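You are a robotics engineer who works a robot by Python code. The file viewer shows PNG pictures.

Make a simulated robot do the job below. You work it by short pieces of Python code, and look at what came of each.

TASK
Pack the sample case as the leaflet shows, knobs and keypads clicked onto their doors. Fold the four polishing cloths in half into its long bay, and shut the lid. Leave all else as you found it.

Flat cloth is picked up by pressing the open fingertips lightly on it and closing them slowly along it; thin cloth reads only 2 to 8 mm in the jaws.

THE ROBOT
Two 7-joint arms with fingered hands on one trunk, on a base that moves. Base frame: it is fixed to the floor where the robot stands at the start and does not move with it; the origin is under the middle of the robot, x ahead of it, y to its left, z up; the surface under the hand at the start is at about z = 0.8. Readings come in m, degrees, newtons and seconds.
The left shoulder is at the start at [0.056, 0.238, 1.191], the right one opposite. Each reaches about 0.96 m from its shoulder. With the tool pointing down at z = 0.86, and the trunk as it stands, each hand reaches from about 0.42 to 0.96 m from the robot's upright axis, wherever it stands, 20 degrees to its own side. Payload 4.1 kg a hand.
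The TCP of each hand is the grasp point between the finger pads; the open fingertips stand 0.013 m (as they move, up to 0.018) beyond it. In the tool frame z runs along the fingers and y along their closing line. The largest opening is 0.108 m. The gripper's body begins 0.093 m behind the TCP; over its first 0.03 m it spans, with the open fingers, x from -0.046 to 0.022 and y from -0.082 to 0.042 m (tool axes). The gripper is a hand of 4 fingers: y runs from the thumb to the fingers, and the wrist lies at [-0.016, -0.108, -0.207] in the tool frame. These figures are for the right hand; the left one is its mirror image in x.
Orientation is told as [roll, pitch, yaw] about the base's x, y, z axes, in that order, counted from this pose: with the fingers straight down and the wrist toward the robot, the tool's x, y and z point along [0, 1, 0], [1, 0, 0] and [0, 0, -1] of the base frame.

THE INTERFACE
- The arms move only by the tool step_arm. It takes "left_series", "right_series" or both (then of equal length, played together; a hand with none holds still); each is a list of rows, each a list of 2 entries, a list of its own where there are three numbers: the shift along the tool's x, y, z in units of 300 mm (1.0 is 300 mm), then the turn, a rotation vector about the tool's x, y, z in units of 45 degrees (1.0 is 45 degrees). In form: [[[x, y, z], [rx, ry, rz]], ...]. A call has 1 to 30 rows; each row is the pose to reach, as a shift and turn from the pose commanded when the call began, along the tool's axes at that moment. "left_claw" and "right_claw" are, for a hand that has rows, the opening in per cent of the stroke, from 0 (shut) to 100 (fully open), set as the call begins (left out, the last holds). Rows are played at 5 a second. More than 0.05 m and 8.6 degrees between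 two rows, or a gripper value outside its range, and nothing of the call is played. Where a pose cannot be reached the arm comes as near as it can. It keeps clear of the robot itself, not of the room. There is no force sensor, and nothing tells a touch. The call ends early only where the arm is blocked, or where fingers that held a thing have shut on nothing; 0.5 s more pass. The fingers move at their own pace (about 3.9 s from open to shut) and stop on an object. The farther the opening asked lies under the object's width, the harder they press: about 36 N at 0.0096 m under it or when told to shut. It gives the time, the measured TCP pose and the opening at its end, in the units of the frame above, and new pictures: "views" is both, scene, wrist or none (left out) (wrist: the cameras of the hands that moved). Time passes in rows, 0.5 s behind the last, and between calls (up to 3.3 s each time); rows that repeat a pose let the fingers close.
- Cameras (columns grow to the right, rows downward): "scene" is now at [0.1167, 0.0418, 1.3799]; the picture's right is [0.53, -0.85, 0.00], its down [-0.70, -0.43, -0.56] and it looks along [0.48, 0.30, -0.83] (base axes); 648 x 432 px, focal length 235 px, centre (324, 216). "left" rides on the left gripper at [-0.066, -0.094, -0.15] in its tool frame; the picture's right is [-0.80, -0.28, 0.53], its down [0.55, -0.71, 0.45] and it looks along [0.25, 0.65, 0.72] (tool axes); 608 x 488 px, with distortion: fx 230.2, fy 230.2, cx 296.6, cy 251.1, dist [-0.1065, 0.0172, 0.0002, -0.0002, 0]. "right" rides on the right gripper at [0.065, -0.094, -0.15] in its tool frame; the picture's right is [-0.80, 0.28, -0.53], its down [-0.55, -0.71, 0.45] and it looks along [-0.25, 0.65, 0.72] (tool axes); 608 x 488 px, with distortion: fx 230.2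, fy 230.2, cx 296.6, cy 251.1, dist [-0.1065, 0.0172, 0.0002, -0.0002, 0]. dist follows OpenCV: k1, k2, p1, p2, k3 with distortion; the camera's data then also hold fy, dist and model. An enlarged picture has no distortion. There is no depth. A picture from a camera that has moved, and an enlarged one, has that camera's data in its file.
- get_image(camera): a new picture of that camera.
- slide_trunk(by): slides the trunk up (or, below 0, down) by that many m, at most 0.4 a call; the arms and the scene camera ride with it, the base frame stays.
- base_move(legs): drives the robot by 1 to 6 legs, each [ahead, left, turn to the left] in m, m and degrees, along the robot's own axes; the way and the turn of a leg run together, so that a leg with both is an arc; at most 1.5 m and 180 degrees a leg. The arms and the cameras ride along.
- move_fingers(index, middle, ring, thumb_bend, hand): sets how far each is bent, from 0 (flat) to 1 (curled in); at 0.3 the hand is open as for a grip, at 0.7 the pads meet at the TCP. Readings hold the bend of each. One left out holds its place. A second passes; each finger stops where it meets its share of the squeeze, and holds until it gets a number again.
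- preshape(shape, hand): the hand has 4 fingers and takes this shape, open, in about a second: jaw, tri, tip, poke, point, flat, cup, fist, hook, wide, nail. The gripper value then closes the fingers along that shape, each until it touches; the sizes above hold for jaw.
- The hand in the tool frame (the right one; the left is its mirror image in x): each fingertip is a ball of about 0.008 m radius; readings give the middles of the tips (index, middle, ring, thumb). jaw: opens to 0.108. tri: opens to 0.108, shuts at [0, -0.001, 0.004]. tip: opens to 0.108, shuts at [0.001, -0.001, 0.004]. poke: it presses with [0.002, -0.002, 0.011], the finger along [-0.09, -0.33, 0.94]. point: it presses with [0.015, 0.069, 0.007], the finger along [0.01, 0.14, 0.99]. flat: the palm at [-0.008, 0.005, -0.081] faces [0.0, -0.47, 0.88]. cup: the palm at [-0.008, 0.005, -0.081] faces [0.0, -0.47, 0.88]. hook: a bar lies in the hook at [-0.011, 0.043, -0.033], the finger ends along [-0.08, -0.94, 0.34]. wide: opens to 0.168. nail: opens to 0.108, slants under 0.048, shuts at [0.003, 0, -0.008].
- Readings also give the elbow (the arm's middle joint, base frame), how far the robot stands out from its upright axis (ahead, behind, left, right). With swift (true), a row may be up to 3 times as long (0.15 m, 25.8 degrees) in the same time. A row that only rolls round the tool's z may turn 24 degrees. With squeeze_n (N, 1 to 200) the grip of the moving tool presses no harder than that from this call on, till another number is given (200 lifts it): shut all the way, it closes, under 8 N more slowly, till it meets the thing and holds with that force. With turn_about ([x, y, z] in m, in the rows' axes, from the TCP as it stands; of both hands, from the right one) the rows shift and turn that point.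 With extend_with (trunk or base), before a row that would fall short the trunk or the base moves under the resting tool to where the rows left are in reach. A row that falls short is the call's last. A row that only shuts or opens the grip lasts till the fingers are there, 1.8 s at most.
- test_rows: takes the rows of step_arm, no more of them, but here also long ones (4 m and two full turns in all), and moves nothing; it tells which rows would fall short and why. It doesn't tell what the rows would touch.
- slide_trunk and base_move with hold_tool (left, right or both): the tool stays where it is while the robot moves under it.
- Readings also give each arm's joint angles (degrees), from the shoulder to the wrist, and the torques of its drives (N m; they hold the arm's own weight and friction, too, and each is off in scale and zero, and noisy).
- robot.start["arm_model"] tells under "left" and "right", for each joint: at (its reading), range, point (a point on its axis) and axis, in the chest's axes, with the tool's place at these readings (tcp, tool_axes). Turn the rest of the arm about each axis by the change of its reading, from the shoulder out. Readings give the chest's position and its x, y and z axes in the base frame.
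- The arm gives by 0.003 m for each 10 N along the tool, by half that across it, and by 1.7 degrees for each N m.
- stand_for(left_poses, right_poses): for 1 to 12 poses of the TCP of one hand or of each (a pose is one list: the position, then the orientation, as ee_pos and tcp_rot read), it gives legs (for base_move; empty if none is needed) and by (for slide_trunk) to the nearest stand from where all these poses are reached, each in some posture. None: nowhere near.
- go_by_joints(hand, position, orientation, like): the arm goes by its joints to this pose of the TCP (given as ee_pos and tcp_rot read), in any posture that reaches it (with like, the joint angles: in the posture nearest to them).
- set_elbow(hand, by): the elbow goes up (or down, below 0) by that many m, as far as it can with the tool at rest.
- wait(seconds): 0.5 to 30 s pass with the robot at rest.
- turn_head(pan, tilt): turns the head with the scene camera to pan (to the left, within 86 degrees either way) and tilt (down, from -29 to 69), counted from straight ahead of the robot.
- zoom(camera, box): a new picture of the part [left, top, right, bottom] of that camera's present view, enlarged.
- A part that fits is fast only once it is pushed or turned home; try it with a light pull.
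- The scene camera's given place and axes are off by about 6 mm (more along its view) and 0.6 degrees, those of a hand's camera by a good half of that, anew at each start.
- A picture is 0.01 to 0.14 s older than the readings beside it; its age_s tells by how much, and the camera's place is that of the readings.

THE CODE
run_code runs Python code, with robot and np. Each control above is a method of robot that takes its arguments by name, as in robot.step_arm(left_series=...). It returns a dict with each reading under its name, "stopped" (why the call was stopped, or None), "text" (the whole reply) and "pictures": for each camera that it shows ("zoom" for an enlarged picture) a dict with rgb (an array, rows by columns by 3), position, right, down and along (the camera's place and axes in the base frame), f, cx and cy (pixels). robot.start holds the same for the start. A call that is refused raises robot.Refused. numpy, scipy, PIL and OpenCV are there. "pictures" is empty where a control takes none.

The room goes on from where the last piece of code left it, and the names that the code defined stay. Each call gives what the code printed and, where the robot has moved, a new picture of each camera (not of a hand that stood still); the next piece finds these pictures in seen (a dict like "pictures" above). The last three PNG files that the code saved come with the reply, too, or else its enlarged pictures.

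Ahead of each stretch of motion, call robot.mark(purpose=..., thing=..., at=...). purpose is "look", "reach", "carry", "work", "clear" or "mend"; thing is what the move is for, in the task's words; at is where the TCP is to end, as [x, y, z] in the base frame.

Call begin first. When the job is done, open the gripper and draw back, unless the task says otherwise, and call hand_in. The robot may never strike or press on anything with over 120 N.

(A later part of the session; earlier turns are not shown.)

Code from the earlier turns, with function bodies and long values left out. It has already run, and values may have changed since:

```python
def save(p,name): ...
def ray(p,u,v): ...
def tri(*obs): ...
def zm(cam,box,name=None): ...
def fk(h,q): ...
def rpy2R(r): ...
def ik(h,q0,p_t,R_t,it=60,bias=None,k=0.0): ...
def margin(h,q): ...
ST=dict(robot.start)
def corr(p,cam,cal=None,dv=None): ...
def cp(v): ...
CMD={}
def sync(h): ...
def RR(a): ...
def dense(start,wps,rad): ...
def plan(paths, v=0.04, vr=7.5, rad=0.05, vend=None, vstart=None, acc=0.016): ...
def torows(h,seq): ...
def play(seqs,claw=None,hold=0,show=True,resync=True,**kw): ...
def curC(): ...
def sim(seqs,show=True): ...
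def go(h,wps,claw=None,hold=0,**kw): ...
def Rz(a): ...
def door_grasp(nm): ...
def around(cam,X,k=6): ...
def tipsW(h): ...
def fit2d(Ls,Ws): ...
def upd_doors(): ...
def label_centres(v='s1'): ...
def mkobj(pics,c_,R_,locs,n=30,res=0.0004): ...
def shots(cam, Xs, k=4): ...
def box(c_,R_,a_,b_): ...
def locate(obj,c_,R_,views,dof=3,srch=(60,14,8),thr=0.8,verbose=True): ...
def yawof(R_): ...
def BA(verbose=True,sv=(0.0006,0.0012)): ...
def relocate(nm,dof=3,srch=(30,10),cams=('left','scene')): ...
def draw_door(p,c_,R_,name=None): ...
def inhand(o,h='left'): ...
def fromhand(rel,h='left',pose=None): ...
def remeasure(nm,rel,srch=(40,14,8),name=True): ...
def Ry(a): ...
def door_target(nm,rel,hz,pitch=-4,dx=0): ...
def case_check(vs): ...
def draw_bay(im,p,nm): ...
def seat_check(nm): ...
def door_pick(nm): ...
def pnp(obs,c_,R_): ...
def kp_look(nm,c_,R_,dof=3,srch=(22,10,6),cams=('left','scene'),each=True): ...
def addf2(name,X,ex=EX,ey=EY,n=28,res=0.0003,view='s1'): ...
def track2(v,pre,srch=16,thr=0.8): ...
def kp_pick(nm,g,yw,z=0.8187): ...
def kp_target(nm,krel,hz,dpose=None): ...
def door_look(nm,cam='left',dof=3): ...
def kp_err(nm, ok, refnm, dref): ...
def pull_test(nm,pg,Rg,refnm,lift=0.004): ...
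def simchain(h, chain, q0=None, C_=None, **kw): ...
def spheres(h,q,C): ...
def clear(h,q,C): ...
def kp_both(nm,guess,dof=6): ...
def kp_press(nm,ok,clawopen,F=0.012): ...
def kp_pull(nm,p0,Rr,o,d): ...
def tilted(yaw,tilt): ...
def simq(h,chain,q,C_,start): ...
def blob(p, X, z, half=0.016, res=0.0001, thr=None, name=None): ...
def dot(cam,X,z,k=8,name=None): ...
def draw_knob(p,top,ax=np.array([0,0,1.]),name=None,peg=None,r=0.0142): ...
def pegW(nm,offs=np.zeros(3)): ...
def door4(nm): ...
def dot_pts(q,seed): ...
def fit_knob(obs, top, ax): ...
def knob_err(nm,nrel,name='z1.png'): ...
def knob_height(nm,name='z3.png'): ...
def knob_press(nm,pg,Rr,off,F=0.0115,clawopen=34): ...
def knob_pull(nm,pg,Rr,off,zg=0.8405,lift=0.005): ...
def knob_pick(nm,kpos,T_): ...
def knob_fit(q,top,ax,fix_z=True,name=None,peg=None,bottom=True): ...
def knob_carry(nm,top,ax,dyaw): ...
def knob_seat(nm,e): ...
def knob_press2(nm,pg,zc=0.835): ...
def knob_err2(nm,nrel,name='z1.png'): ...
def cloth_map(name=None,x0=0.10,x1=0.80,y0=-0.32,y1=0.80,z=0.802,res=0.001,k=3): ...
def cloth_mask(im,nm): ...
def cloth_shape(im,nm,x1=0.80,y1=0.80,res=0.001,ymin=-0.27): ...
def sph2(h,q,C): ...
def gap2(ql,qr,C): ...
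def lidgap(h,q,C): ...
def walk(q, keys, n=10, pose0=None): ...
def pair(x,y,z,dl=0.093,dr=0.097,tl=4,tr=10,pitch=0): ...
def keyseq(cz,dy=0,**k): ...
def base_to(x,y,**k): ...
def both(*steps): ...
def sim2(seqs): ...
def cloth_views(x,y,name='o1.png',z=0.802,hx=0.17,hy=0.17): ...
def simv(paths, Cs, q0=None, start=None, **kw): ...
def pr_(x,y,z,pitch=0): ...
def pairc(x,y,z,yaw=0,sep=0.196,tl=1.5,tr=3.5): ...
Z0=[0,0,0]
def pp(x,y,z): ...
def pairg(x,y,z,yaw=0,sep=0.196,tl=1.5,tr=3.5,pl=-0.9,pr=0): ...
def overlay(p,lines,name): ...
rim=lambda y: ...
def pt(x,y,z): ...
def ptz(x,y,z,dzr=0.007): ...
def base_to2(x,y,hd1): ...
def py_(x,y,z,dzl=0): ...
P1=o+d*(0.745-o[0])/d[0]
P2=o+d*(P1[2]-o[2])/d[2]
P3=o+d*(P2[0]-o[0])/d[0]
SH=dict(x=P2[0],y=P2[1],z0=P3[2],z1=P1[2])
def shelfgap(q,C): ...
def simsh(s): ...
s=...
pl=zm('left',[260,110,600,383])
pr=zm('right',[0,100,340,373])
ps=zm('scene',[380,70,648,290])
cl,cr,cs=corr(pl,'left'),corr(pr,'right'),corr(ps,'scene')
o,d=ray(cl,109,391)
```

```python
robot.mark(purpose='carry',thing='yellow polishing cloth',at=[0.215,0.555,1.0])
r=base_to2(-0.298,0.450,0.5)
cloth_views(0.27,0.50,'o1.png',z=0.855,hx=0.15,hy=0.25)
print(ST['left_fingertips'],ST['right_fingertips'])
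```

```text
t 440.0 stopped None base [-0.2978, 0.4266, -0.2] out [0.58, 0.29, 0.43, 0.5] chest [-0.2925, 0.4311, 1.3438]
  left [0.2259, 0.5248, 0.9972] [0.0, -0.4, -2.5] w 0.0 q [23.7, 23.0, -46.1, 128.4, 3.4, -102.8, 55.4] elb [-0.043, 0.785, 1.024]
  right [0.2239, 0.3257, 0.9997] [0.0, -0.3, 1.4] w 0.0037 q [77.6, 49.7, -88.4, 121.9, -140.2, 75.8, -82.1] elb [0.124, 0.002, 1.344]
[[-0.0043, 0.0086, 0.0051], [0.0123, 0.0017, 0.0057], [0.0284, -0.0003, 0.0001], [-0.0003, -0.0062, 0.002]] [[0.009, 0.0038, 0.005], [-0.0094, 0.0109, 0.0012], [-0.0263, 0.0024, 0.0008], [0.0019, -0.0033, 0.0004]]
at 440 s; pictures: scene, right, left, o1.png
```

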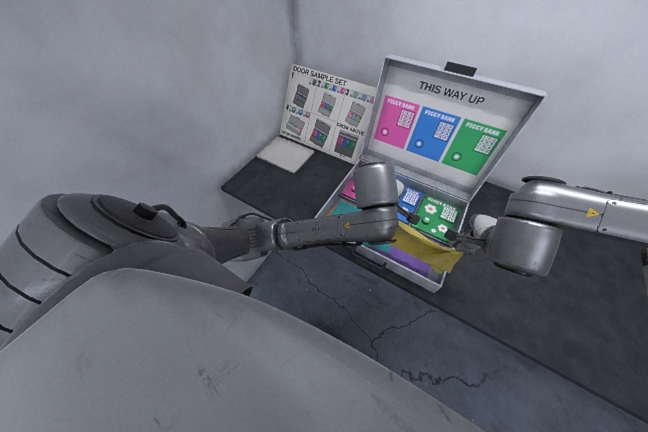

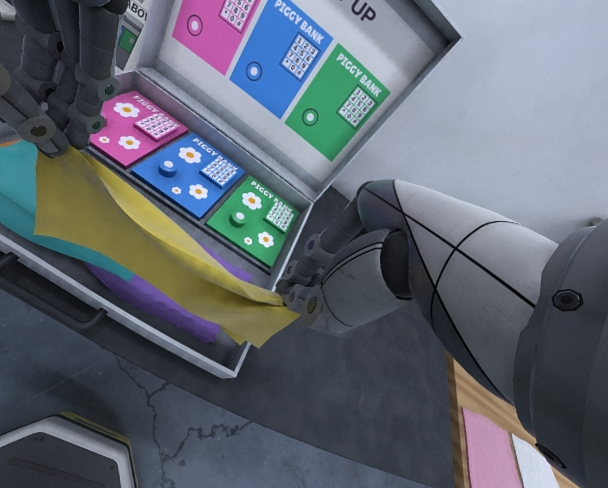

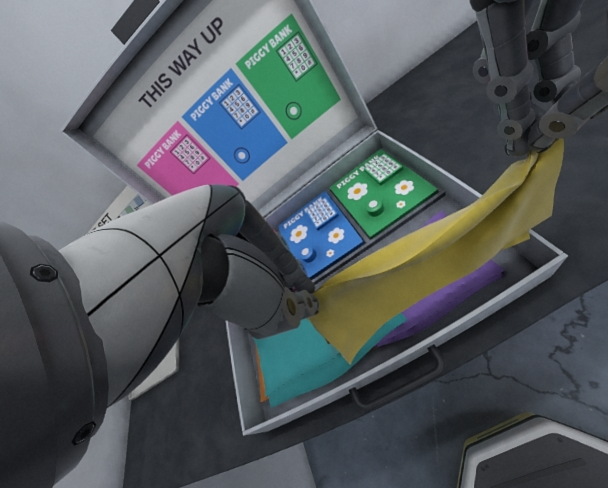

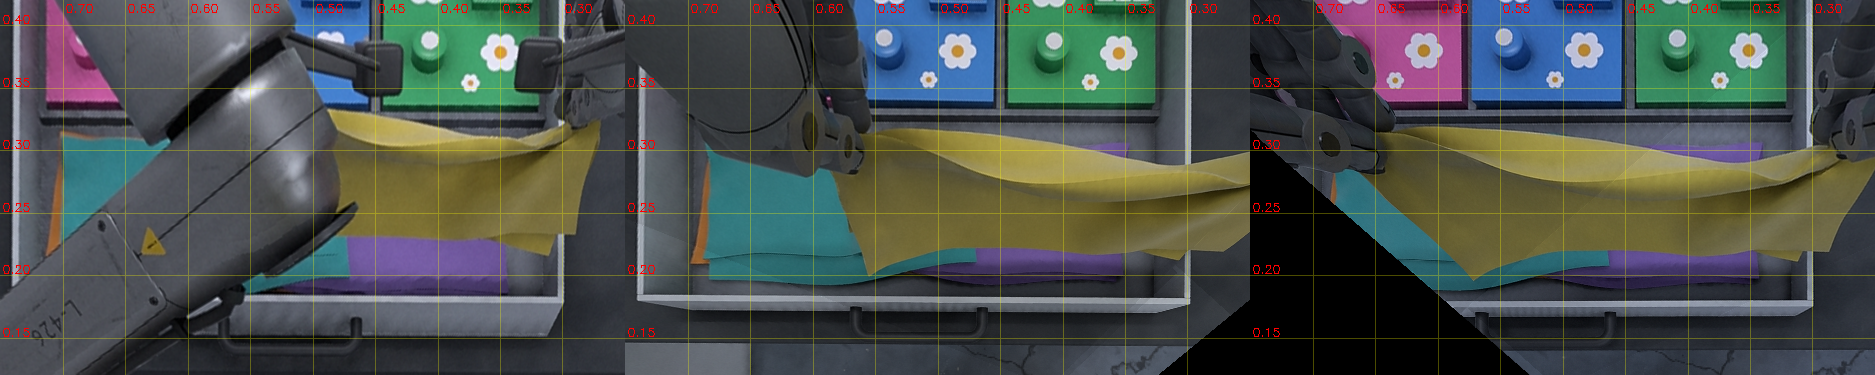

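```python
robot.mark(purpose='carry',thing='yellow polishing cloth',at=[0.293,0.555,0.842])
s=plan(both((py_(0.220,0.455,0.978),Z0,0.015),(py_(0.223,0.455,0.922,0.004),Z0,0.014),(py_(0.245,0.455,0.880,0.008),Z0,0.014),(py_(0.278,0.455,0.843,0.010),Z0,0.012),(py_(0.293,0.455,0.832,0.010),Z0,0.008)),acc=0.003,rad=0.02)
if sim2(s): r=play(s)
cloth_views(0.27,0.46,'o1.png',z=0.816,hx=0.14,hy=0.19)
```

```text
sim N 18 L [ 20.  24. -47. 101.   1. -73.  56.] 13 R [  66.   35.  -94.   92. -151.   59.  -86.] 12 gap 0.032 lid 0.211
every row is in reach
left fingertips at the last pose, as now bent (base frame): [[0.303, 0.551, 0.836], [0.296, 0.567, 0.836], [0.294, 0.583, 0.841], [0.288, 0.554, 0.839]]
right fingertips at the last pose, as now bent (base frame): [[0.297, 0.364, 0.827], [0.305, 0.345, 0.831], [0.297, 0.328, 0.831], [0.291, 0.356, 0.832]]
t444.1 N18 left [0.2936, 0.5551, 0.842] [0.0, -0.1, -1.5] w 0.0 dev mm [0.6 0.1 0. ] [-0.  -0.1  0. ] q [ 19.  24. -47. 102.   0. -73.  55.] elb [-0.072, 0.795, 1.013] out [0.65, 0.29, 0.44, 0.44] cz 1.3434
t444.1 N18 right [0.2939, 0.355, 0.832] [0.0, 0.0, 2.6] w 0.0035 dev mm [0.9 0.  0. ] [0.  0.  0.1] q [  66.   35.  -94.   92. -151.   59.  -86.] elb [0.133, 0.066, 1.236] out [0.65, 0.29, 0.44, 0.44] cz 1.3434
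at 444 s; pictures: scene, right, left, o1.png
```

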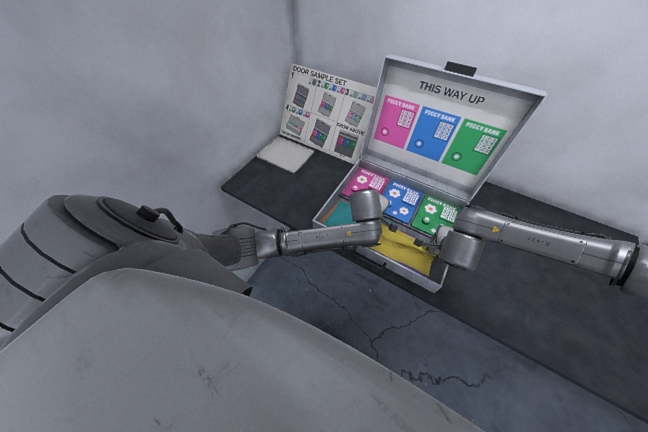

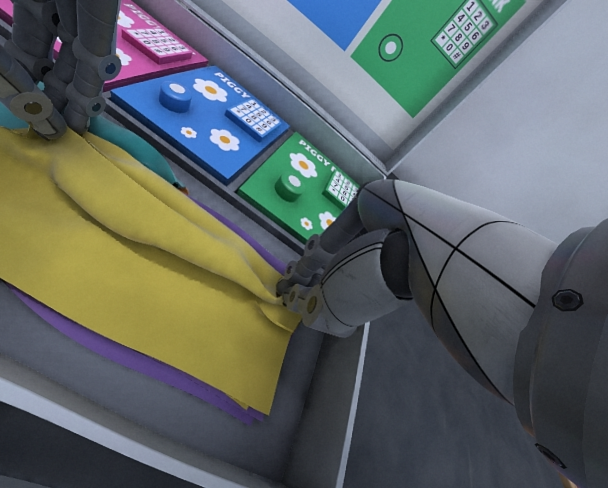

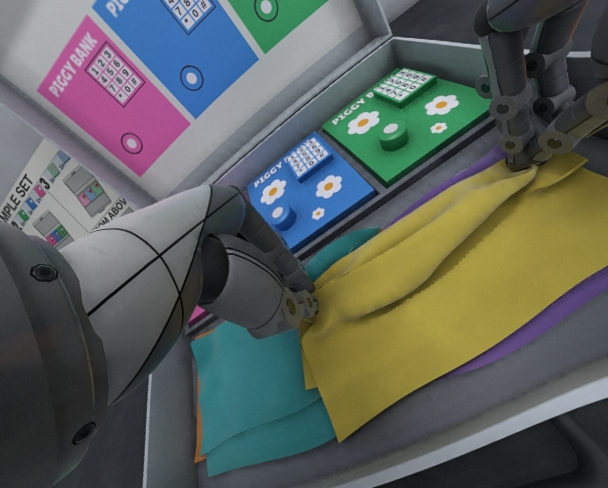

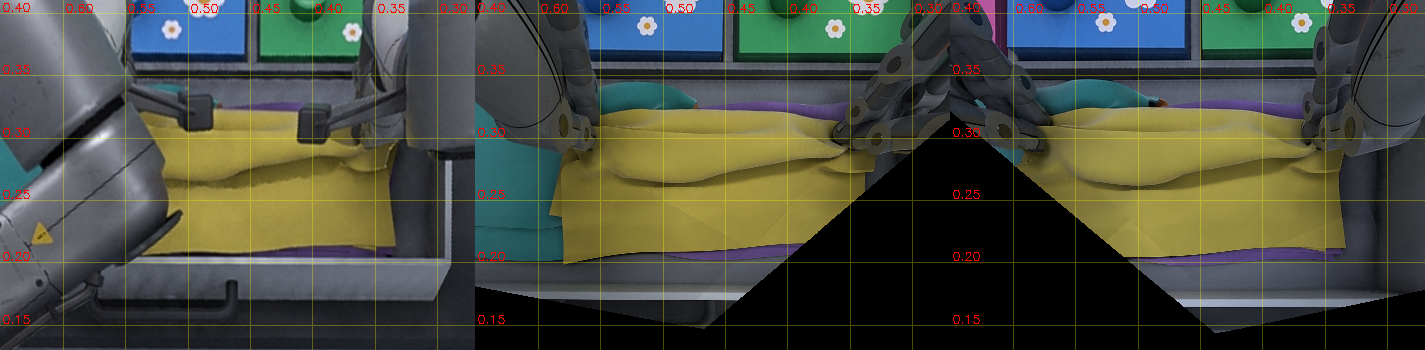

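```python
robot.mark(purpose='work',thing='yellow polishing cloth',at=[0.319,0.554,0.840])
RL,RR_=CMD['left'][1],CMD['right'][1]
s=plan({'left':[([0.307,0.5545,0.850],RL),([0.319,0.554,0.840],RL)],'right':[([0.298,0.355,0.840],RR_),([0.304,0.355,0.831],RR_)]},v=0.007,acc=0.002,rad=0.01,vstart=0.003,vend=0.003)
if sim2(s): r=play(s)
cloth_views(0.27,0.46,'o1.png',z=0.816,hx=0.14,hy=0.19)
```

```text
sim N 6 L [ 22.  23. -46.  97.   3. -71.  54.] 42 R [  66.   34.  -94.   89. -150.   58.  -87.] 13 gap 0.033 lid 0.187
every row is in reach
left fingertips at the last pose, as now bent (base frame): [[0.329, 0.55, 0.835], [0.322, 0.566, 0.835], [0.32, 0.582, 0.839], [0.314, 0.553, 0.838]]
right fingertips at the last pose, as now bent (base frame): [[0.308, 0.364, 0.826], [0.316, 0.345, 0.83], [0.308, 0.328, 0.83], [0.302, 0.356, 0.831]]
t445.9 N6 left [0.3188, 0.554, 0.8403] [0.0, -0.1, -1.5] w 0.0 dev mm [-0.2  0.   0.3] [-0.  -0.1 -0. ] q [ 22.  24. -47.  97.   2. -71.  55.] elb [-0.052, 0.789, 1.02] out [0.66, 0.29, 0.44, 0.44] cz 1.3435
t445.9 N6 right [0.3043, 0.355, 0.831] [-0.1, 0.0, 2.6] w 0.0037 dev mm [0.3 0.  0. ] [-0.1 -0.   0.1] q [  67.   34.  -94.   90. -150.   58.  -87.] elb [0.134, 0.069, 1.237] out [0.66, 0.29, 0.44, 0.44] cz 1.3435
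at 446 s; pictures: scene, right, left, o1.png
```

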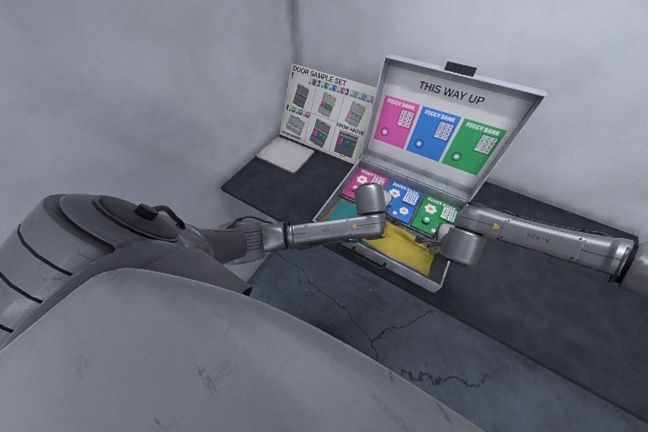

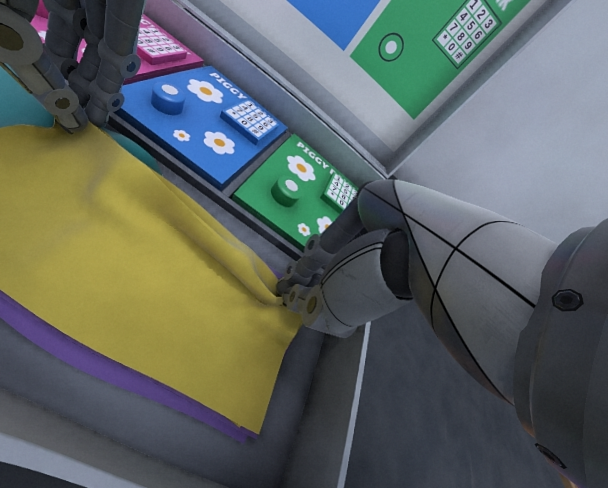

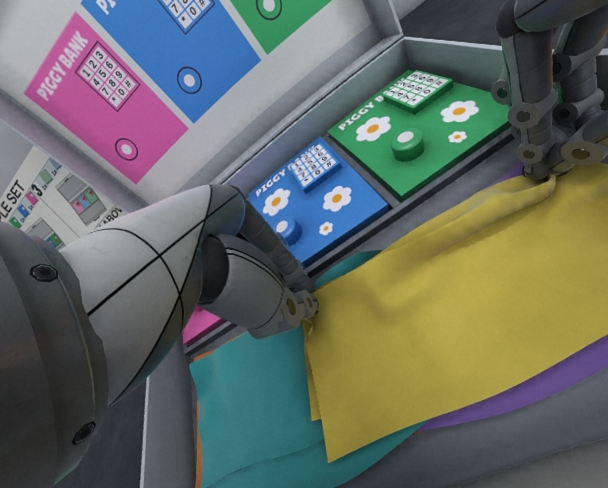

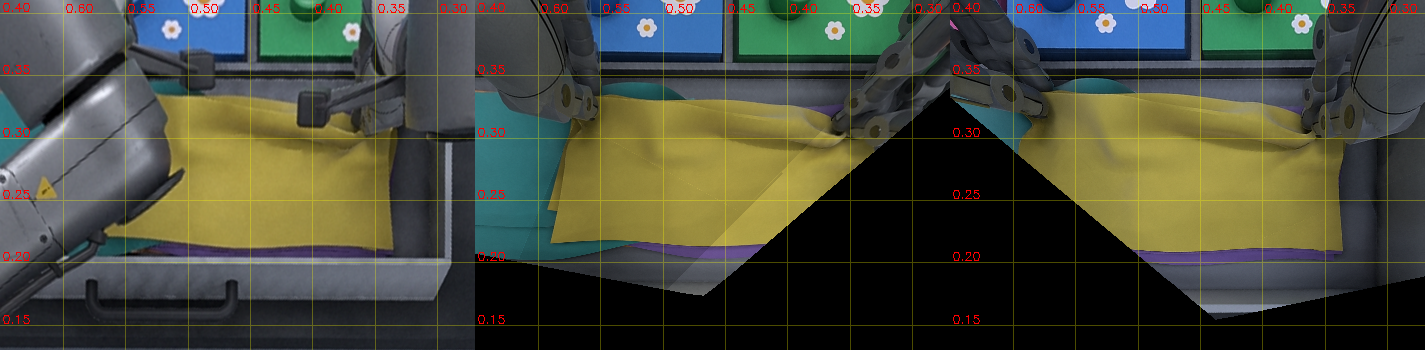

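```python
robot.mark(purpose='clear',thing='yellow polishing cloth',at=[0.31,0.56,0.93])
s=plan({'left':[([0.322,0.554,0.866],RL,0.01),([0.31,0.56,0.93],RL,0.02)],'right':[([0.31,0.355,0.857],RR_,0.01),([0.30,0.345,0.93],RR_,0.02)]},acc=0.004,rad=0.02,vstart=0.003)
s={h:[CMD[h]]*4+v for h,v in s.items()}
r=play(s,claw=42)
cloth_views(0.27,0.52,'o1.png',z=0.818,hx=0.14,hy=0.24)
save(zm('right',[0,150,340,423]),'o2.png'); save(zm('left',[220,150,608,461]),'o3.png')
```

```text
t450.2 N14 left [0.3102, 0.5606, 0.9299] [0.0, -0.1, -1.5] w 0.045 dev mm [ 0.2  0.6 -0.1] [-0.  -0.1 -0. ] q [ 25.  26. -43. 111.   7. -85.  53.] elb [-0.034, 0.805, 1.036] out [0.68, 0.29, 0.45, 0.46] cz 1.3435
t450.2 N14 right [0.3005, 0.3449, 0.9301] [-0.1, -0.1, 2.6] w 0.0445 dev mm [ 0.5 -0.1  0.1] [-0.1 -0.1  0.1] q [  75.   42.  -92.  102. -142.   63.  -89.] elb [0.139, 0.039, 1.306] out [0.68, 0.29, 0.45, 0.46] cz 1.3435
at 450 s; pictures: scene, right, left, o1.png, o2.png, o3.png
```

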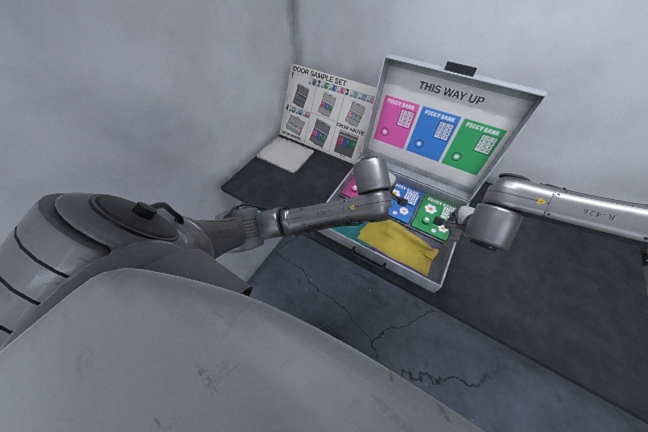

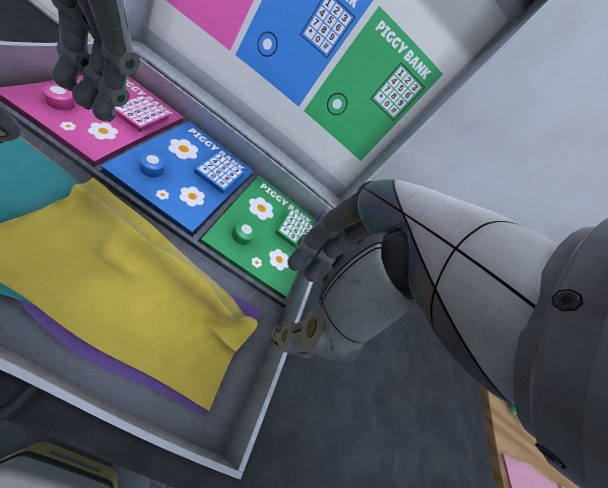

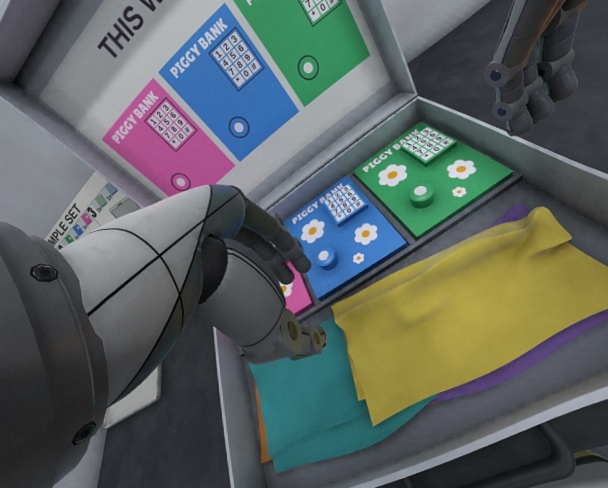

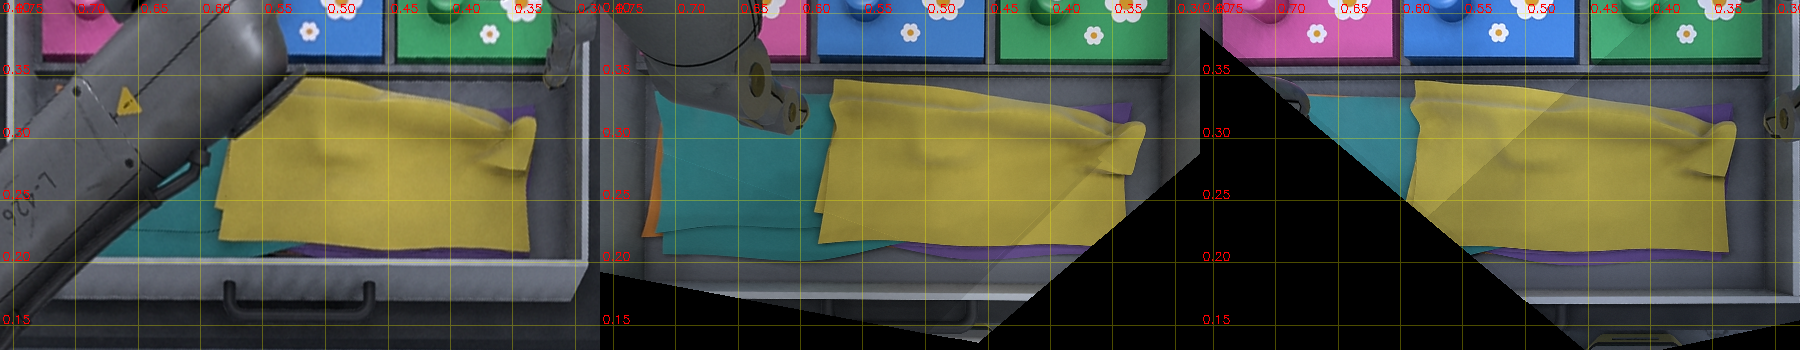

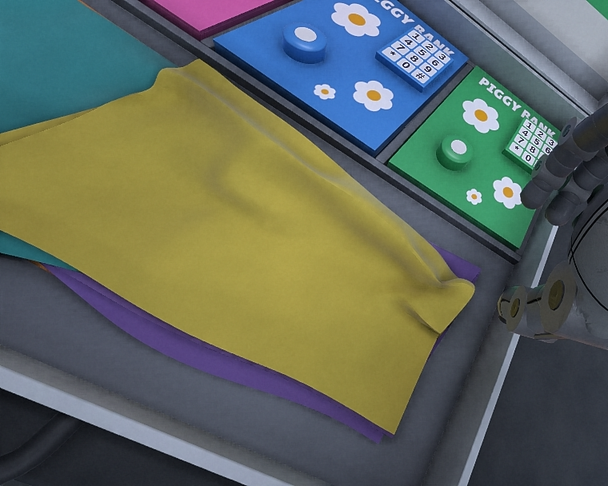

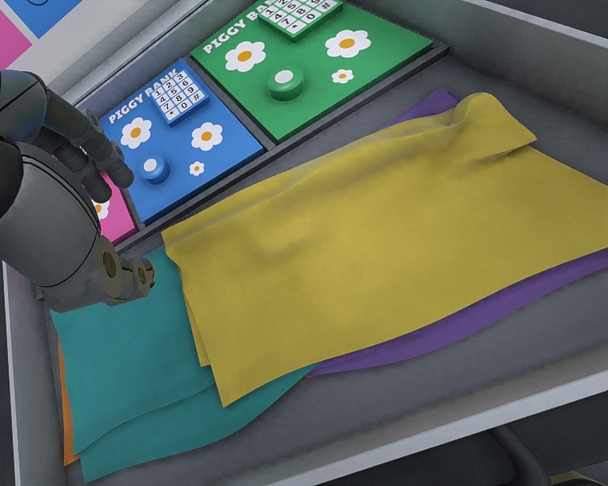

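```python
t1=zm('scene',[420,45,500,98]); save(t1,'o1.png')
t2=zm('scene',[330,40,570,200]); save(t2,'o2.png')
print(corr(t1,'scene')['position'])
save(zm('left',[380,60,460,124]),'o3.png')
```

```text
[-0.1742  0.4759  1.5279]
at 450 s; pictures: o1.png, o2.png, o3.png
```

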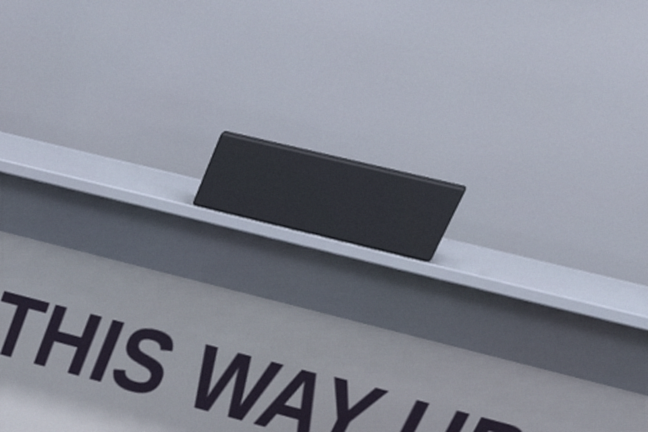

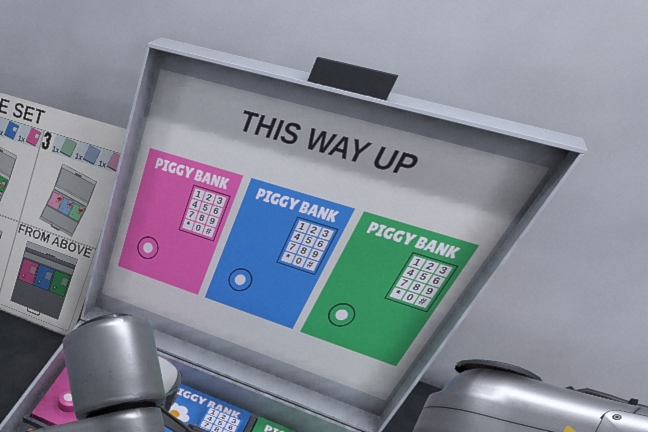

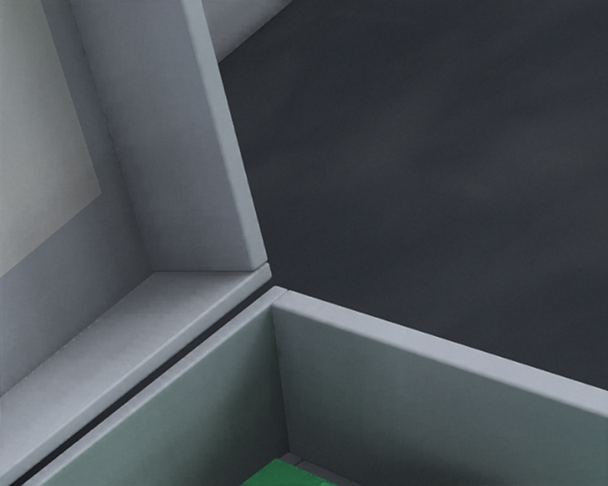

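```python
c2=corr(t2,'scene'); c1=corr(t1,'scene')
def pairW(p,a,b,W):
    o,d1=ray(p,*a); o,d2=ray(p,*b)
    # same x; y differ by W
    t=W/(d1[1]/d1[0]-d2[1]/d2[0]); return o+d1*t/d1[0],o+d2*t/d2[0]
print('rim top',np.round(pairW(c2,(147,43),(584,152),0.444),4))
print('outer top',np.round(pairW(c2,(163,38),(581,138),0.444),4))
A_,B_=pairW(c2,(147,43),(584,152),0.444); rimtop=(A_+B_)/2
Hh=np.array([0.542,0.522,0.856]); v=rimtop-Hh; phi=np.degrees(np.arctan2(v[2],-v[0])); print('r',np.hypot(v[0],v[2]),'phi',phi)
er=np.array([v[0],0,v[2]]); er/=np.linalg.norm(er); en=np.array([er[2],0,-er[0]]); print(er,en)
def onplane(p,uv,P0,n):
    o,d=ray(p,*uv); return o+d*((P0-o)@n)/(d@n)
b1=onplane(c1,(193,204),rimtop,er); b2=onplane(c1,(431,262),rimtop,er); print('tab base',b1.round(4),b2.round(4),'n',(b1-rimtop)@en,(b2-rimtop)@en)
bm=(b1+b2)/2
u1=onplane(c1,(221,134),bm,en); u2=onplane(c1,(465,190),bm,en); print('tab top',u1.round(4),u2.round(4),'len',(u1-bm)@er,(u2-bm)@er)
w1=onplane(c1,(224,130),u1,er); print('thick',(w1-u1)@en)
pl=corr(zm('left',[380,60,460,124]),'left')
for nm,uv in(('lid rim corner',(269,264)),('case back corner',(279,286))):
    o,d=ray(pl,*uv); print(nm,(o+d*(0.300-o[1])/d[1]).round(4),(o+d*(0.855-o[2])/d[2]).round(4))
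```

```text
rim top [[0.6234 0.7406 1.2047]
 [0.6234 0.2966 1.2019]]
outer top [[0.6755 0.7393 1.1927]
 [0.6755 0.2953 1.1919]]
r 0.35674281720423456 phi 103.19485845761419
[0.2283 0.     0.9736] [ 0.9736  0.     -0.2283]
tab base [0.6352 0.5592 1.2006] [0.6341 0.4771 1.2008] n 0.012051395142401371 0.010938970213923368
tab top [0.6395 0.5594 1.2217] [0.6395 0.4776 1.2217] len 0.02156623465250477 0.021554382412859212
thick 0.00999053819552267
lid rim corner [0.5338 0.3    0.864 ] [0.5471 0.2915 0.855 ]
case back corner [0.5311 0.3    0.8592] [0.5372 0.2961 0.855 ]
at 450 s; pictures: 2795_zoom.png
```

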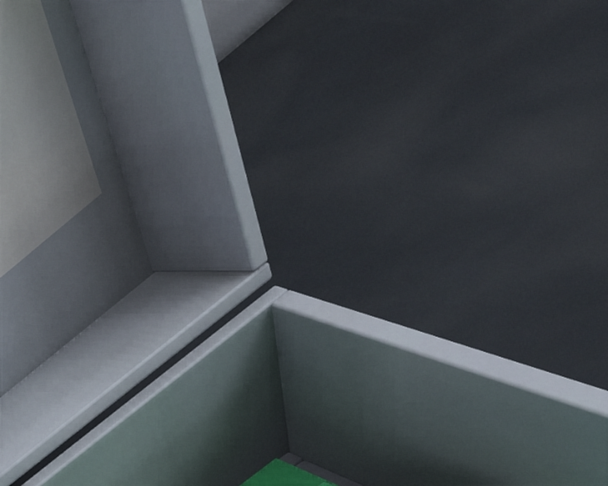

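```python
LID=dict(H=np.array([0.541,0.856]),r=0.363,n=0.016,y=0.521,phi=103.0)
def lidpose(phi,alpha,dr=0.0155,dn=0.0,yaw=0):
    a=np.radians(phi); er=np.array([-np.cos(a),0,np.sin(a)]); en=np.array([np.sin(a),0,np.cos(a)])
    p=np.array([LID['H'][0],LID['y'],LID['H'][1]])+er*(LID['r']+dr)+en*(LID['n']+dn)
    return p,rpy2R([0,phi-90+alpha,yaw])
def arc(a0,a1,p0=None,p1=0,n=22):
    p0=LID['phi'] if p0 is None else p0
    return [lidpose(ph,np.interp(ph,[0,LID['phi']],[a1,a0])) for ph in np.linspace(p0,p1,n)]
C0=curC()
for bx in(C0[0][0],-0.26):
  for a0,a1 in((-22,28),(-28,28),(-18,20)):
    C_=(np.r_[bx,C0[0][1:]],C0[1]); q=np.array(ST['left_joint angles']); out=[]
    st=(CMD['left'][0]+[bx-C0[0][0],0,0],CMD['left'][1]); keep=CMD['left']; CMD['left']=st
    s=plan({'left':[([0.42,0.53,1.27],rpy2R([0,-12,0])),lidpose(103,a0,0.06),lidpose(103,a0)]})['left']; CMD['left']=keep
    for p,R in s: q,e=ik('left',q,C_[1].T@(p-C_[0]),C_[1].T@R)
    print(round(bx,3),a0,a1,'start q',q.round(0),round(e,4))
    for i,(p,R) in enumerate(arc(a0,a1)):
        q,e=ik('left',q,C_[1].T@(p-C_[0]),C_[1].T@R); out.append([margin('left',q),e,clear('left',q,C_)[3]])
    out=np.array(out); print('   end q',q.round(0),'margin',out[:,0].min().round(0),'err',out[:,1].max().round(4),'body',out[:,2].min().round(3))
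```

```text
-0.292 -22 28 start q [ 84.  11. -34.  30.  30. -61.  31.] 0.0
   end q [  2.  28. -66.  88. -97. -71. 122.] margin 14.0 err 0.0001 body -0.005
-0.292 -28 28 start q [ 78.  15. -37.  44.  24. -61.  38.] 0.0002
   end q [  4.  29. -70.  88. -94. -74. 122.] margin 14.0 err 0.0002 body -0.005
-0.292 -18 20 start q [ 97.  14. -93.  21.  90. -51.  33.] 0.0024
   end q [  34.   26. -115.   82.  -66. -113.  132.] margin 2.0 err 0.0026 body -0.003
-0.26 -22 28 start q [ 76.  17. -35.  52.  27. -72.  38.] 0.0002
   end q [  5.  30. -76.  90. -93. -79. 121.] margin 9.0 err 0.0002 body -0.035
-0.26 -28 28 start q [ 72.  18. -36.  59.  21. -69.  42.] 0.0002
   end q [  4.  30. -75.  90. -94. -78. 121.] margin 10.0 err 0.0002 body -0.035
-0.26 -18 20 start q [ 80.  15. -35.  45.  31. -72.  35.] 0.0002
   end q [   5.   28.  -76.   83. -100.  -84.  127.] margin 10.0 err 0.0002 body -0.033
at 450 s; pictures: none, as the robot has not moved
```

```python
A0,A1=-22,28
PRE=lidpose(103,A0,0.052)
PARK=(np.array([0.25,0.14,0.96]),rpy2R([0,0,8]))
s=plan({'left':[([0.40,0.545,1.17],rpy2R([0,-8,0])),([0.55,0.525,1.285],PRE[1]),(PRE[0],PRE[1],0.015)],
        'right':[([0.275,0.23,0.95],rpy2R([0,0,5])),(PARK[0]+[0.003,0.01,0],PARK[1]),PARK]},v=0.04,acc=0.008,rad=0.08)
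print(PRE[0]); sim2(s)
seqL=s['left'][::3]+[PRE]+arc(A0,A1,n=16); seqR=s['right'][::3]; seqR=seqR+[PARK]*(len(seqL)-len(seqR))
print(len(seqL)); print(robot.test_rows(left_series=torows('left',seqL),right_series=torows('right',seqR))['text'])
```

```text
[0.6499 0.521  1.2568]
sim N 21 L [ 95.  13. -71.  20.  67. -53.  32.] 15 R [  74.   74.  -99.  115. -142.   42. -102.] 21 gap 0.053 lid 0.04
every row is in reach
left fingertips at the last pose, as now bent (base frame): [[0.68, 0.512, 1.257], [0.68, 0.531, 1.257], [0.68, 0.549, 1.26], [0.62, 0.524, 1.249]]
right fingertips at the last pose, as now bent (base frame): [[0.279, 0.153, 0.956], [0.281, 0.134, 0.956], [0.285, 0.117, 0.959], [0.22, 0.132, 0.957]]
24
every row is in reach
left fingertips at the last pose, as now bent (base frame): [[0.181, 0.512, 0.896], [0.181, 0.531, 0.896], [0.178, 0.549, 0.897], [0.151, 0.524, 0.843]]
right fingertips at the last pose, as now bent (base frame): [[0.279, 0.153, 0.956], [0.281, 0.134, 0.956], [0.285, 0.117, 0.959], [0.22, 0.132, 0.957]]
at 450 s; pictures: scene
```

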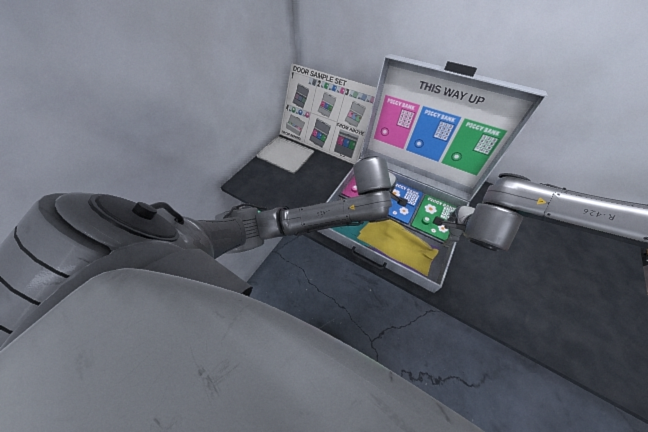

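```python
def alpha(ph): return np.interp(ph,[0,30,60,80,103],[25,9,-1,-10,-25])
def arc2(p0,p1,n,dr=0.0155): return [lidpose(ph,alpha(ph),dr) for ph in np.linspace(p0,p1,n)]
PRE=lidpose(103,-25,0.05)
s=plan({'left':[([0.40,0.545,1.17],rpy2R([0,-10,0])),([0.55,0.525,1.283],PRE[1]),(PRE[0],PRE[1],0.015)],
        'right':[([0.275,0.23,0.95],rpy2R([0,0,5])),(PARK[0]+[0.003,0.01,0],PARK[1]),PARK]},v=0.04,acc=0.008,rad=0.08)
seqL=s['left'][::3]+[PRE]+arc2(103,0,18); seqR=s['right'][::3]; seqR=seqR+[PARK]*(len(seqL)-len(seqR))
t=robot.test_rows(left_series=torows('left',seqL),right_series=torows('right',seqR))['text']; print(t[:300])
if 'every row is in reach' in t and sim2(s):
    robot.mark(purpose='reach',thing='lid of the sample case',at=PRE[0].round(3).tolist())
    r=play(s)
    pl=zm('left',[230,200,430,360]); save(pl,'o1.png'); ps=zm('scene',[400,10,540,103]); save(ps,'o2.png')
```

```text
every row is in reach
left fingertips at the last pose, as now bent (base frame): [[0.179, 0.512, 0.897], [0.179, 0.531, 0.897], [0.177, 0.549, 0.898], [0.153, 0.524, 0.842]]
right fingertips at the last pose, as now bent (base frame): [[0.279, 0.153, 0.956], [0.281, 0.134, 0.956], [0.285, 0.117, 0.
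sim N 21 L [ 86.  13. -37.  31.  32. -60.  32.] 17 R [  74.   74.  -99.  115. -142.   42. -102.] 21 gap 0.053 lid 0.038
every row is in reach
left fingertips at the last pose, as now bent (base frame): [[0.68, 0.512, 1.257], [0.68, 0.531, 1.257], [0.679, 0.549, 1.26], [0.62, 0.524, 1.245]]
right fingertips at the last pose, as now bent (base frame): [[0.279, 0.153, 0.956], [0.281, 0.134, 0.956], [0.285, 0.117, 0.959], [0.22, 0.132, 0.957]]
t455.0 N21 left [0.6521, 0.5208, 1.2552] [0.1, -12.0, -0.1] w 0.045 dev mm [ 2.6 -0.2  0.4] [ 0.1 -0.  -0.1] q [ 86.  13. -36.  32.  30. -61.  32.] elb [0.177, 0.618, 1.35] out [1.01, 0.29, 0.31, 0.63] cz 1.3437
t455.0 N21 right [0.25, 0.1395, 0.9598] [0.2, 0.0, 7.7] w 0.0445 dev mm [ 0.  -0.5 -0.2] [ 0.2  0.  -0.3] q [  73.   74.  -98.  115. -142.   42. -102.] elb [0.013, -0.118, 1.379] out [1.01, 0.29, 0.31, 0.63] cz 1.3437
at 455 s; pictures: scene, right, left, o1.png, o2.png
```

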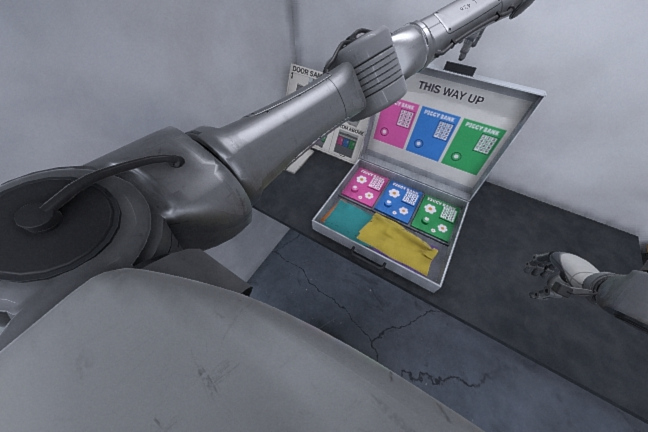

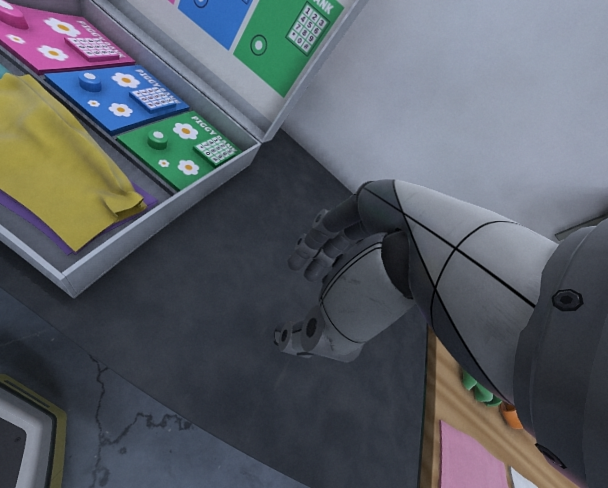

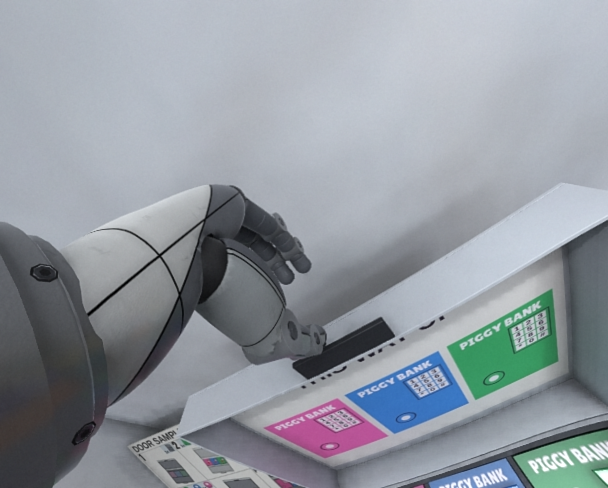

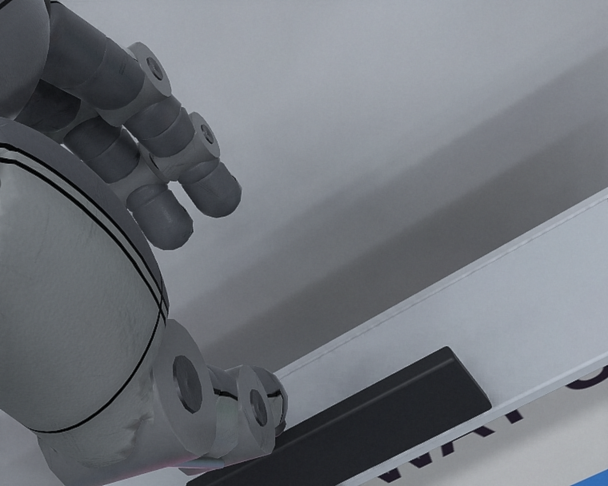

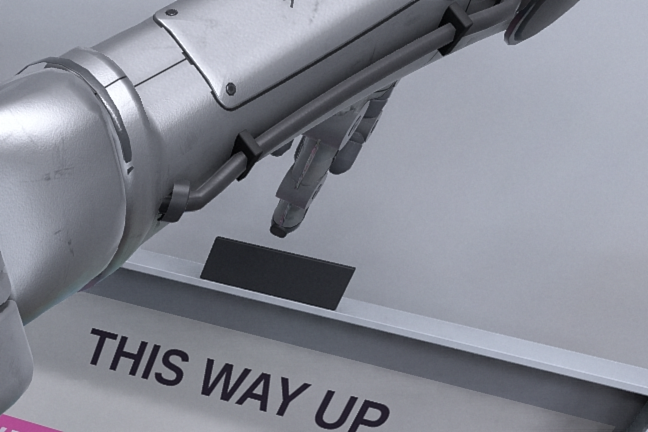

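```python
pl2=zm('left',[280,300,420,412]); save(pl2,'o1.png')
cl,cs=corr(pl,'left'),corr(ps,'scene')
T=tri((cl,455,358),(cs,354,270)); B=tri((cl,492,408),(cs,337,310)); print('top',T,'base',B)
pf=zm('left',[520,160,608,230]); save(pf,'o2.png')
pz=zm('scene',[515,75,565,108]); save(pz,'o3.png')
pc=zm('scene',[305,150,485,300])
print(tipsW('left').round(4))
```

```text
top (array([0.6181, 0.4778, 1.2293]), [0.0006, 0.0006]) base (array([0.6128, 0.4772, 1.21  ]), [0.0001, 0.0001])
[[0.6826 0.5119 1.2574]
 [0.6818 0.5305 1.2569]
 [0.6817 0.5482 1.2595]
 [0.6223 0.5239 1.2458]]
at 455 s; pictures: o1.png, o2.png, o3.png
```

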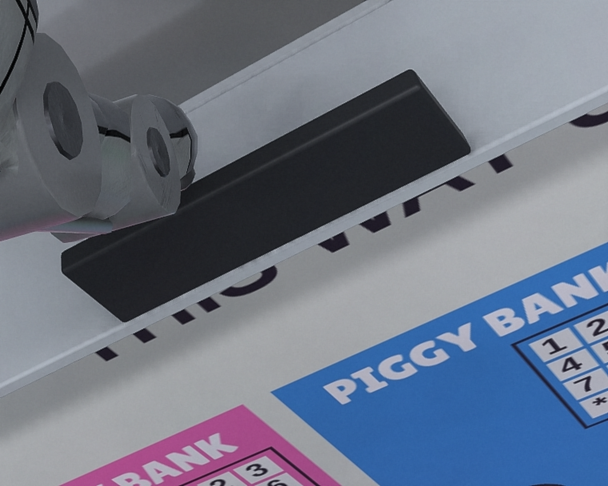

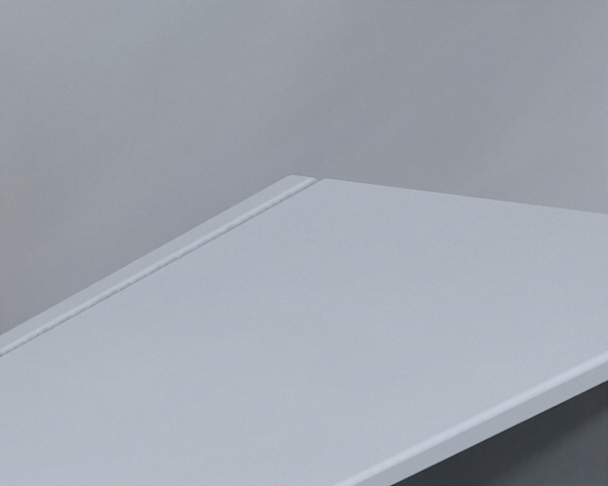

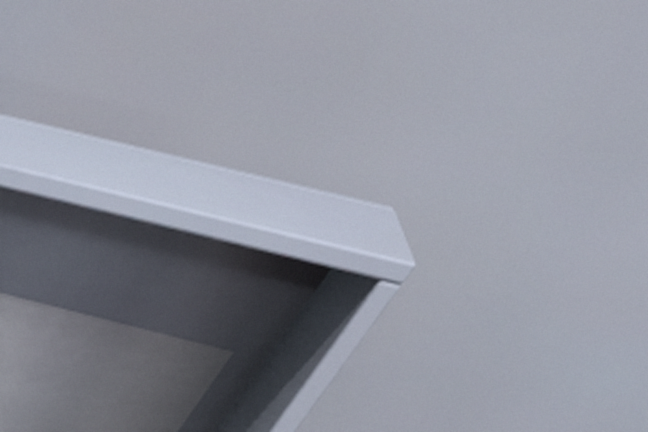

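```python
c3=corr(pl2,'left'); er=np.array([0.2,0,0.98]); 
print('left end',onplane(c3,(124,323),B[0],er).round(4),'right end',onplane(c3,(471,151),B[0],er).round(4),'thick',onplane(c3,(412,69),T[0],er).round(4),onplane(c3,(421,87),T[0],er).round(4))
LID.update(r=0.361,n=0.002,phi=101.5,y=0.518)
def alpha(ph): return np.interp(ph,[0,30,60,80,101.5],[20,7,-1,-9,-23])
G0=lidpose(101.5,-23,0.0145); print(G0[0])
seq=[lidpose(101.5,-23,0.04),G0]+arc2(101.5,1.4,22,0.0145)
t=robot.test_rows(left_series=torows('left',seq))['text']; print(t[:400])
q=np.array(ST['left_joint angles']); C_=curC()
for p,R in seq:
    q,e=ik('left',q,C_[1].T@(p-C_[0]),C_[1].T@R); print(q.round(0),round(margin('left',q)),end=' | ')
if 'every row is in reach' in t:
    robot.mark(purpose='reach',thing='lid of the sample case',at=G0[0].round(3).tolist())
    r=go('left',[lidpose(101.5,-23,0.042)+(0.01,),G0+(0.007,)],claw=24,acc=0.003,rad=0.012,vend=0.002)
    save(zm('left',[250,230,400,350]),'o1.png'); save(zm('scene',[430,35,510,88]),'o2.png'); print(tipsW('left').round(4))
```

```text
left end [0.6132 0.5563 1.2099] right end [0.613  0.4773 1.21  ] thick [0.6219 0.4773 1.2286] [0.6177 0.4774 1.2294]
[0.6178 0.518  1.2236]
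every row is in reach
left fingertips at the last pose, as now bent (base frame): [[0.181, 0.509, 0.893], [0.181, 0.528, 0.893], [0.178, 0.546, 0.894], [0.158, 0.521, 0.836]]
[ 79.  16. -33.  48.  26. -70.  36.] 39 | [ 76.  16. -34.  51.  24. -70.  38.] 39 | [ 76.  16. -34.  51.  24. -70.  38.] 39 | [ 70.  18. -33.  65.  21. -76.  41.] 39 | [ 66.  19. -32.  77.  18. -81.  43.] 34 | [ 62.  21. -32.  86.  15. -85.  45.] 30 | [ 58.  21. -32.  94.  13. -89.  47.] 26 | [ 54.  22. -33. 102.   9. -91.  49.] 24 | [ 50.  22. -35. 109.   5. -92.  50.] 23 | [ 46.  23. -37. 115.  -0. -93.  52.] 22 | [ 42.  23. -39. 121.  -6. -93.  53.] 22 | [ 38.  24. -43. 125. -12. -92.  55.] 19 | [ 33.  25. -46. 128. -20. -90.  57.] 16 | [ 28.  25. -50. 129. -28. -87.  60.] 15 | [ 23.  26. -54. 129. -37. -82.  63.] 15 | [ 18.  28. -57. 128. -46. -78.  68.] 16 | [ 13.  29. -60. 125. -56. -73.  74.] 19 | [  9.  30. -62. 121. -65. -70.  82.] 23 | [  7.  31. -63. 116. -73. -68.  90.] 28 | [  5.  31. -64. 111. -81. -68.  99.] 33 | [  4.  31. -66. 104. -87. -69. 107.] 40 | [  4.  30. -67.  97. -93. -71. 114.] 44 | [  4.  29. -68.  89. -98. -74. 122.] 41 | [   5.   26.  -69.   80. -102.  -78.  129.] 37 | t457.7 N8 left [0.6181, 0.5178, 1.2235] [0.0, -11.7, -0.1] w 0.0269 dev mm [ 0.3 -0.2 -0.1] [-0.  -0.2 -0.1] q [ 76.  17. -35.  53.  25. -70.  39.] elb [0.172, 0.664, 1.287] out [0.97, 0.29, 0.32, 0.63] cz 1.3435
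[[0.6385 0.5106 1.2235]
 [0.6381 0.5285 1.223 ]
 [0.6382 0.5459 1.227 ]
 [0.5972 0.5191 1.2156]]
at 458 s; pictures: scene, left, o1.png, o2.png
```

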